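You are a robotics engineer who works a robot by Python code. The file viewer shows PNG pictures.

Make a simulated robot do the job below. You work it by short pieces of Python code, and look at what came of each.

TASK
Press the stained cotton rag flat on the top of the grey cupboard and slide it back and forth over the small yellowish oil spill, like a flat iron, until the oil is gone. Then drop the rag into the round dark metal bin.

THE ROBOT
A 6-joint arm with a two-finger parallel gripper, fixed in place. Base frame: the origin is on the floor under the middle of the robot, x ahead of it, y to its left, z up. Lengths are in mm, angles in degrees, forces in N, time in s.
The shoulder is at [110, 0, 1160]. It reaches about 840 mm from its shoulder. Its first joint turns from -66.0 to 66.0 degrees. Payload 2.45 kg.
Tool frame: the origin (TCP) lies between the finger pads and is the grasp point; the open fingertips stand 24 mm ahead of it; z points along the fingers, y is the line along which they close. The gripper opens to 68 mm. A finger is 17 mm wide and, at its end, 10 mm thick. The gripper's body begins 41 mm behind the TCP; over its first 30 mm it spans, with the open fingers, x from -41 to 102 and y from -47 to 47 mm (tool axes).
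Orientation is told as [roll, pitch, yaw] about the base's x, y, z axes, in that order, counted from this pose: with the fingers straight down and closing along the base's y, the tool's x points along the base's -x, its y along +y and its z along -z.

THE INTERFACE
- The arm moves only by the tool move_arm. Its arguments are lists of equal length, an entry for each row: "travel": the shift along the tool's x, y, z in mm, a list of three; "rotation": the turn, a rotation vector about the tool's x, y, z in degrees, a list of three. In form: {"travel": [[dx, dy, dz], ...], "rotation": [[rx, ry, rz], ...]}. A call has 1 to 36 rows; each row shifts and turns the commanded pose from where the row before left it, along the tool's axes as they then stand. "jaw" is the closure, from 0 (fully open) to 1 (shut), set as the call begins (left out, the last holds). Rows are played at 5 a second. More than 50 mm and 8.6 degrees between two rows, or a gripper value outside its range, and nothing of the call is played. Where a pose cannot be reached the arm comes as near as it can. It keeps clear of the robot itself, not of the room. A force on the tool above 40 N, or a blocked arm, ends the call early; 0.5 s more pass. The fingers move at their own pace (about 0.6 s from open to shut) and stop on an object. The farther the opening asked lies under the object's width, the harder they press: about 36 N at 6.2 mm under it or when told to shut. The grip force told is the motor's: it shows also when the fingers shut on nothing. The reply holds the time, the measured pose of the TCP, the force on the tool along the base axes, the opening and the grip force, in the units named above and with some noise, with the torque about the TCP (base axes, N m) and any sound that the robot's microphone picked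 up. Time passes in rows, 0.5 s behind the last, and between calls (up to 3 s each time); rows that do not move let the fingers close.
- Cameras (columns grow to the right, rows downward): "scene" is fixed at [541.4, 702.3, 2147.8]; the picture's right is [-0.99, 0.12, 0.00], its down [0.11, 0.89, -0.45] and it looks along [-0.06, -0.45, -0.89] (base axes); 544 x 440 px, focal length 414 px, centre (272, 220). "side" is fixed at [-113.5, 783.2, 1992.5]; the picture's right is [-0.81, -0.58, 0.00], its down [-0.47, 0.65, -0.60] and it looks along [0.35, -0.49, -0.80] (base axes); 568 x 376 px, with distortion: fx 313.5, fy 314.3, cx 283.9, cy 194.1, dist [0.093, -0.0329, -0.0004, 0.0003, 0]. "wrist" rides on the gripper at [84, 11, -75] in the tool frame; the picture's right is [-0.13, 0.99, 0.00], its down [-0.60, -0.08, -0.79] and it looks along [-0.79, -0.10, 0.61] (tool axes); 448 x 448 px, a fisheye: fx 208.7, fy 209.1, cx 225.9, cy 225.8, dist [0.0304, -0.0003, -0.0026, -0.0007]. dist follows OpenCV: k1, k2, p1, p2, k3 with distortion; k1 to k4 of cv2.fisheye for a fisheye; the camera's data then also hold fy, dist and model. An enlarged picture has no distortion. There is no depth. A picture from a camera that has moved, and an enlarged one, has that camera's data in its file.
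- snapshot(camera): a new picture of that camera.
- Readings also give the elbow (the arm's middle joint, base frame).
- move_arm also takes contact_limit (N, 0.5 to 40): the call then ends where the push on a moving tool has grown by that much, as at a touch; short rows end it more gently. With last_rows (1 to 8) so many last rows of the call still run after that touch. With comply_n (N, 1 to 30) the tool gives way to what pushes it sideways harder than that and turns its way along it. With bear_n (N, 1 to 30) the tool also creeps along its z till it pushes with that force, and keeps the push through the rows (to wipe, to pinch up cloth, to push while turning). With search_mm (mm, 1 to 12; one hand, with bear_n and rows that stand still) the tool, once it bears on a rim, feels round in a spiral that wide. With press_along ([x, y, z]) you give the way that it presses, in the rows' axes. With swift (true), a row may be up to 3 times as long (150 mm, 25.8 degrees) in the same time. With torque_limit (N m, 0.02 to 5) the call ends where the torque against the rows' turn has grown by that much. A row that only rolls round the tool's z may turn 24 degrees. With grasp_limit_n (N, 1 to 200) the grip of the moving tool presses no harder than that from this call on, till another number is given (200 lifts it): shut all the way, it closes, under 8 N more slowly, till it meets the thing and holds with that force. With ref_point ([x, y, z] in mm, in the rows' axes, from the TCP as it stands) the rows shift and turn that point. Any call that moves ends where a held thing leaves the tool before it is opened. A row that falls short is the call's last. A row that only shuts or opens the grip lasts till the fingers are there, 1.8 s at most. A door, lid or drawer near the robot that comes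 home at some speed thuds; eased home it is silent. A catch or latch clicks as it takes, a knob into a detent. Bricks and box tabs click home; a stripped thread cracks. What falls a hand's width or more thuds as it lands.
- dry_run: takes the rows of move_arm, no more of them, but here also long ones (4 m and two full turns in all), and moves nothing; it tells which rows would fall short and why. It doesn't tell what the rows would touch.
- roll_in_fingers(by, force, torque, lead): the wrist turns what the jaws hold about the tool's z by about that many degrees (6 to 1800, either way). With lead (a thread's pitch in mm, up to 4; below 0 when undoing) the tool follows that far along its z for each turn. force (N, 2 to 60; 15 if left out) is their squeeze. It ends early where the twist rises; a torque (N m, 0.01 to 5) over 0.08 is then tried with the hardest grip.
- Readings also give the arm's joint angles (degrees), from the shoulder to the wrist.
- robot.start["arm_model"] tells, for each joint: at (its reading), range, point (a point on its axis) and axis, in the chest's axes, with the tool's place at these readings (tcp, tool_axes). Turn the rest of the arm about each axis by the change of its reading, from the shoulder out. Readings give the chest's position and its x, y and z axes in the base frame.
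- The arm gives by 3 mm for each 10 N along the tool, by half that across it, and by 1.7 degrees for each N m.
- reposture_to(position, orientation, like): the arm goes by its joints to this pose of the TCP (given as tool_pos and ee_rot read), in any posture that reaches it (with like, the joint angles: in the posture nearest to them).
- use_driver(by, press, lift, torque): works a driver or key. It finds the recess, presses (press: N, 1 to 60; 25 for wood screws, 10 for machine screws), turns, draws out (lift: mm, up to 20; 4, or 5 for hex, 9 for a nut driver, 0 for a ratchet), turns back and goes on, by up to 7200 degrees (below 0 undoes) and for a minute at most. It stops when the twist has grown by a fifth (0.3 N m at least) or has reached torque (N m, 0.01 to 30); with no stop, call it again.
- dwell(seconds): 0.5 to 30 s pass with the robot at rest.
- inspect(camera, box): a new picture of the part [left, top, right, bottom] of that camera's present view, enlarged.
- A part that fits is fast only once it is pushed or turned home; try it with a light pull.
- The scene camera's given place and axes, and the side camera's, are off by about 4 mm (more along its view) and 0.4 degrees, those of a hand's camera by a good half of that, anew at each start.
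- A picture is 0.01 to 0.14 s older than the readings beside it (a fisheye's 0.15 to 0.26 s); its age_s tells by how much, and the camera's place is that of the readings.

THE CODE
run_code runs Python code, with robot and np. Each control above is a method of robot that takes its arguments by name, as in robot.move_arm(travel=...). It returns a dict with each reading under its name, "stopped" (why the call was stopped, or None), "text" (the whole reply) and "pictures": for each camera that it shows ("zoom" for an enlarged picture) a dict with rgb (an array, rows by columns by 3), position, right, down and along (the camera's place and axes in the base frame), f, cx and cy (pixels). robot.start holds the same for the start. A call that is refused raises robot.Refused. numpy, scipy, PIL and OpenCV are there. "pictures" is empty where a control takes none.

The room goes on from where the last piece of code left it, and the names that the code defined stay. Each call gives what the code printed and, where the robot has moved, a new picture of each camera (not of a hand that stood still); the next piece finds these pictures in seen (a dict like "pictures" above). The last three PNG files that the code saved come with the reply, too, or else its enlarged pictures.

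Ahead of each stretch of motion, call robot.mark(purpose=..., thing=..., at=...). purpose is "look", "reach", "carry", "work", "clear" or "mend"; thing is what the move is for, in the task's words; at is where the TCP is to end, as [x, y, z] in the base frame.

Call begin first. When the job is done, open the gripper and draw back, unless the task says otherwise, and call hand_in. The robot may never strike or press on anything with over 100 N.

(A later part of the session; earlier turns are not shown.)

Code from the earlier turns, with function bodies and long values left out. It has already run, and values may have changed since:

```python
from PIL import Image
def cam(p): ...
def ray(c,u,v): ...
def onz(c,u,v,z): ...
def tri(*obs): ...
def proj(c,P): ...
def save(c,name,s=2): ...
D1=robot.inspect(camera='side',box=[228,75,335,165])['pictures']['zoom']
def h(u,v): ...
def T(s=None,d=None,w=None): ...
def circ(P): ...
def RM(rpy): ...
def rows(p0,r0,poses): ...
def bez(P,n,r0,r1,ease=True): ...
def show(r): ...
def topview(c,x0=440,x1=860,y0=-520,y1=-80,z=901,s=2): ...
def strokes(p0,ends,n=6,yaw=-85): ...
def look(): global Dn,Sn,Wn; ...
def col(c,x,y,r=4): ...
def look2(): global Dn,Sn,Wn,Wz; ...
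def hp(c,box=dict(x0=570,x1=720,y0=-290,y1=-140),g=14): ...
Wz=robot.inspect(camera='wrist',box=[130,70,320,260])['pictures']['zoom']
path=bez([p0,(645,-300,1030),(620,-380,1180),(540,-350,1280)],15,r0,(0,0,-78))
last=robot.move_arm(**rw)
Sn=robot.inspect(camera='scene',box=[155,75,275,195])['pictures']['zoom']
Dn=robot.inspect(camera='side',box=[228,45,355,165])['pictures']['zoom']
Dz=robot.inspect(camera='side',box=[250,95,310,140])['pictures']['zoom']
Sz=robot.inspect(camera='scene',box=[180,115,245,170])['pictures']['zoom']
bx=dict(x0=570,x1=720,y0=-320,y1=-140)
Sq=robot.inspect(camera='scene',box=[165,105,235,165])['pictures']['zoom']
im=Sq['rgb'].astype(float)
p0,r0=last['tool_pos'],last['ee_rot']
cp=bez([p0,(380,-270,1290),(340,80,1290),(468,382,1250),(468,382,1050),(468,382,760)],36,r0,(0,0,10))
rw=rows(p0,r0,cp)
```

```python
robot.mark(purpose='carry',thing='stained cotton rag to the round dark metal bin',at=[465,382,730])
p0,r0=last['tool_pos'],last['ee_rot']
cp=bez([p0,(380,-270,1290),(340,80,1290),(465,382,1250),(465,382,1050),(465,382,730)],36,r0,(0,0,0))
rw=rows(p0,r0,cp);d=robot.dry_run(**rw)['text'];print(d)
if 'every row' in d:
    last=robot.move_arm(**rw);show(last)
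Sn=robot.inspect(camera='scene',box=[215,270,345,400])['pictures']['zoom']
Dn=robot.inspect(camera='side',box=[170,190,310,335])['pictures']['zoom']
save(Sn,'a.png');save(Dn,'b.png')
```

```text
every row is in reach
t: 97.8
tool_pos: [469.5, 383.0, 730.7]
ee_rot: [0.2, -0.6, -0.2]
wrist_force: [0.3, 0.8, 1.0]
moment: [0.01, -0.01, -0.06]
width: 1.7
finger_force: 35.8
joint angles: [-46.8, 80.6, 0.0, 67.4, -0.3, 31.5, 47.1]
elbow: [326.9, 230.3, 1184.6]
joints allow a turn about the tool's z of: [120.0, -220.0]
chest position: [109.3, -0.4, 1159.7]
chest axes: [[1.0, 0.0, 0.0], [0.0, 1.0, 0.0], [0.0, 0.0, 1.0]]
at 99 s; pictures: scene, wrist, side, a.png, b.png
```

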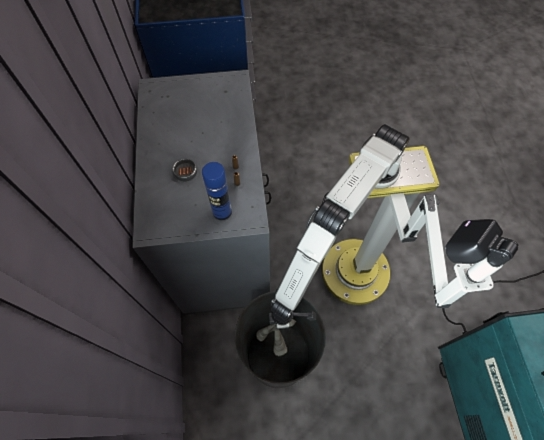

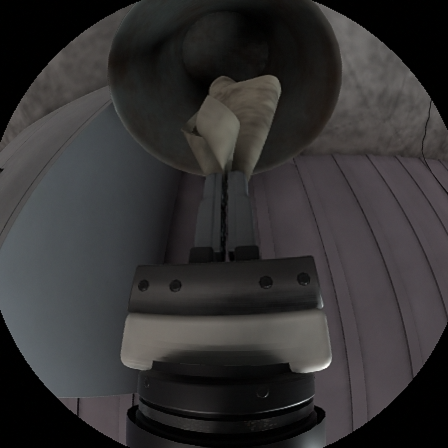

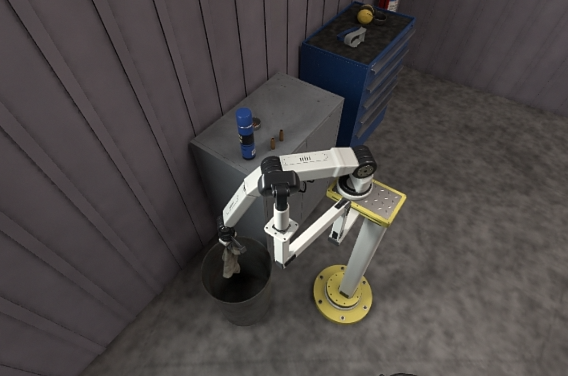

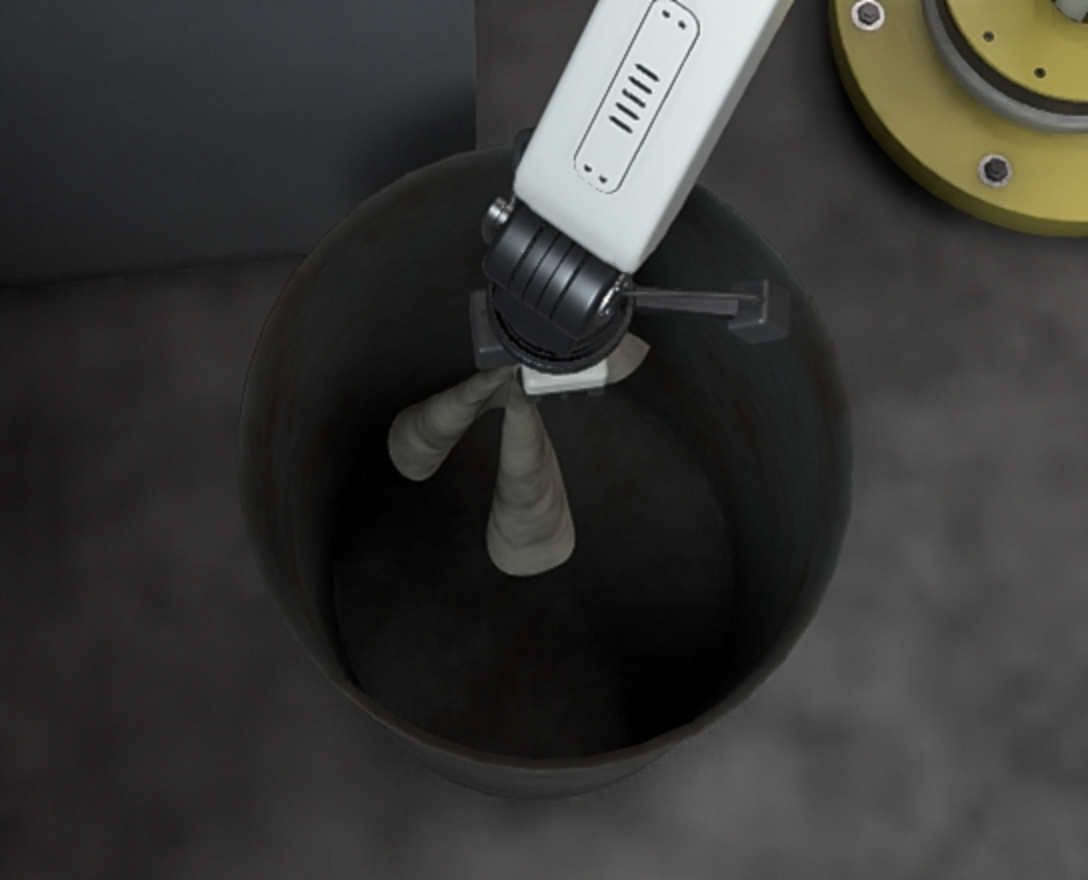

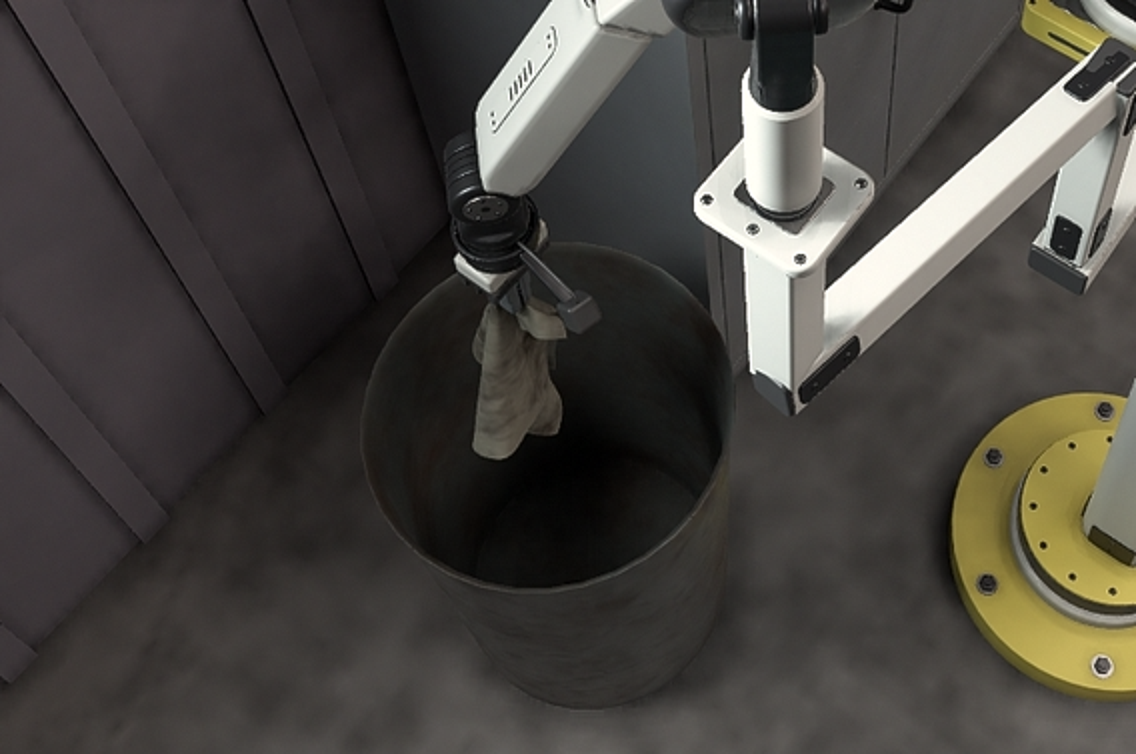

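```python
robot.mark(purpose='clear',thing='stained cotton rag, dropped into the round dark metal bin',at=[430,335,950])
p0,r0=last['tool_pos'],last['ee_rot']
cp=[(p0,r0)]*4+bez([p0,(469,383,850),(430,335,950)],9,r0,(0,0,0))
last=robot.move_arm(**rows(p0,r0,cp),jaw=0);show(last)
Sn=robot.inspect(camera='scene',box=[215,270,345,400])['pictures']['zoom']
Wz=robot.inspect(camera='wrist',box=[130,0,350,200])['pictures']['zoom']
Sz=robot.inspect(camera='scene',box=[155,75,265,195])['pictures']['zoom']
save(Sn,'a.png');save(Wz,'b.png');save(Sz,'c.png')
```

```text
t: 103.2
tool_pos: [429.8, 333.4, 952.8]
ee_rot: [0.2, 0.4, 0.0]
wrist_force: [-0.6, 0.2, 0.3]
moment: [-0.03, 0.01, 0.01]
width: 67.9
finger_force: 0.1
joint angles: [-46.1, 40.5, 0.0, 101.3, 0.6, 38.2, 45.7]
elbow: [265.4, 164.1, 1380.6]
joints allow a turn about the tool's z of: [120.0, -210.0]
chest position: [109.3, -0.4, 1159.7]
chest axes: [[1.0, 0.0, 0.0], [0.0, 1.0, 0.0], [0.0, 0.0, 1.0]]
at 103 s; pictures: scene, wrist, side, a.png, b.png, c.png
```

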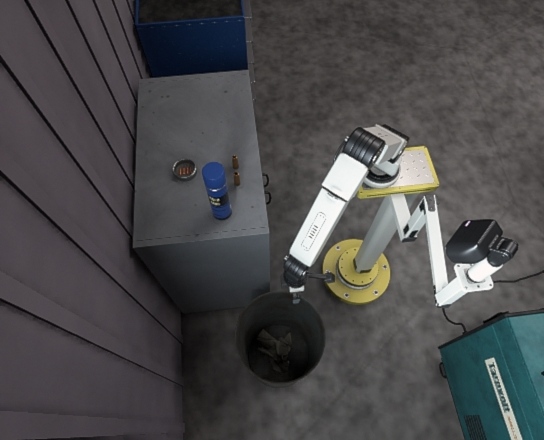

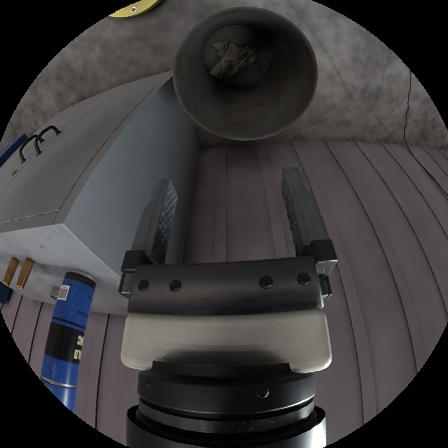

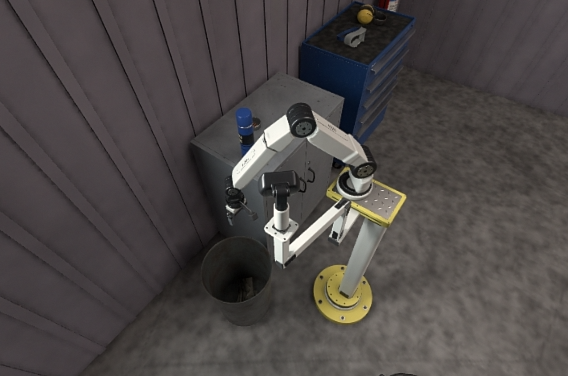

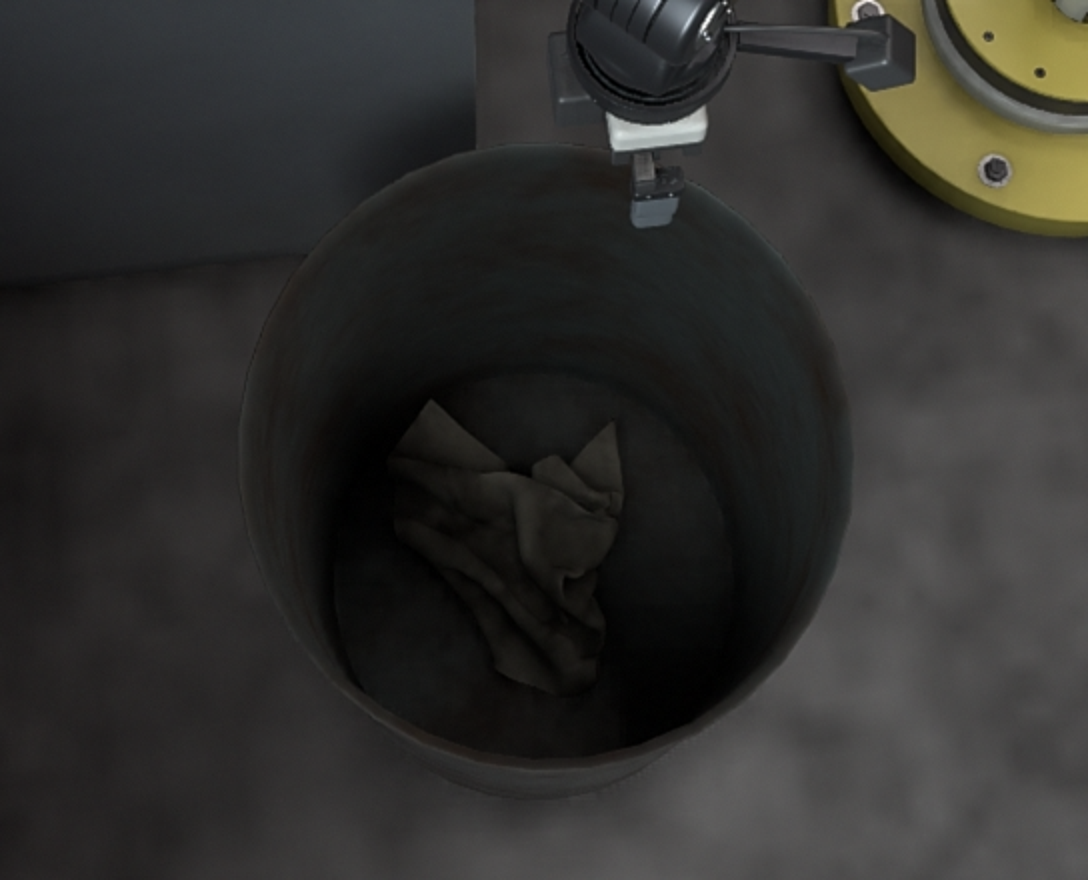

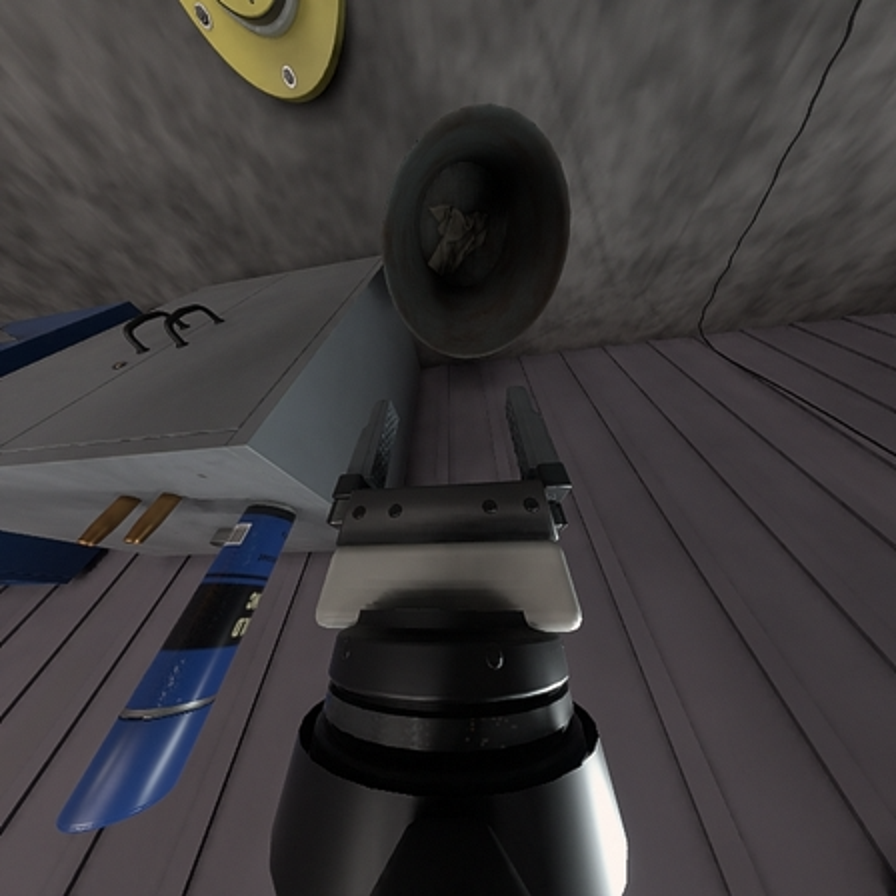

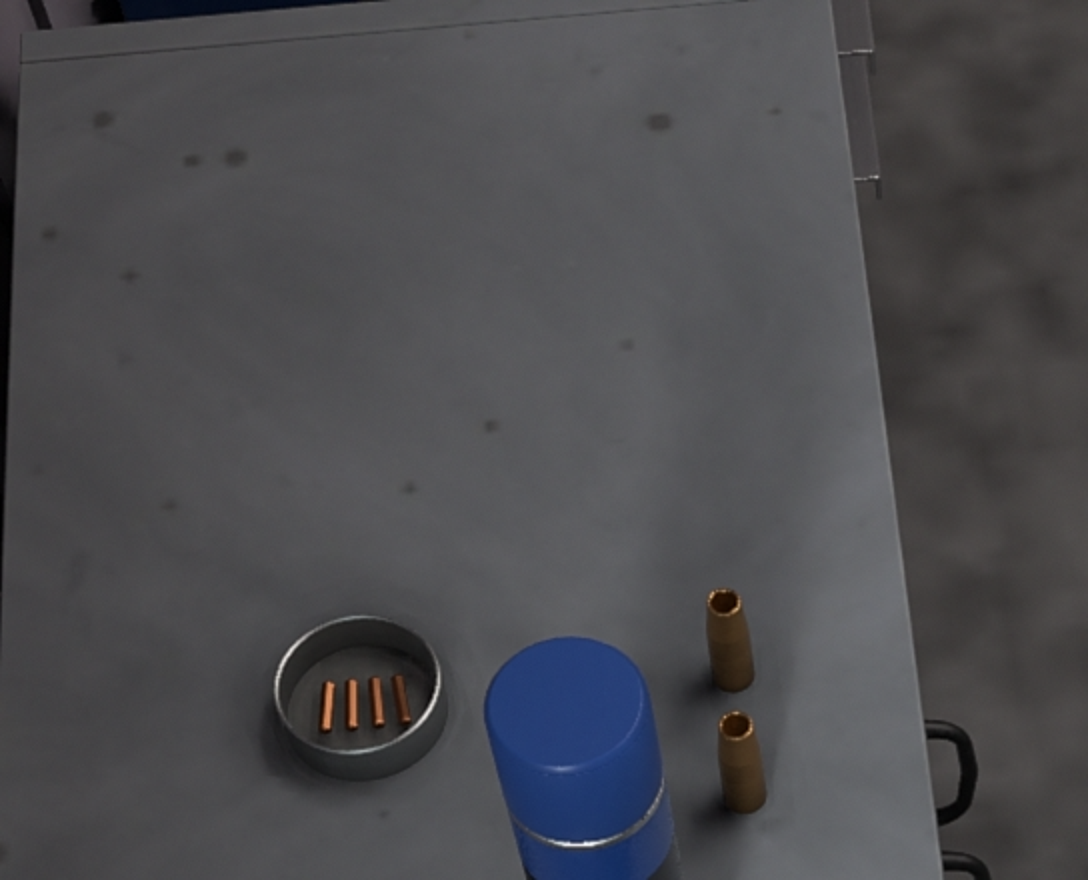

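Request:
hand_in()

```text
Handed in.
```

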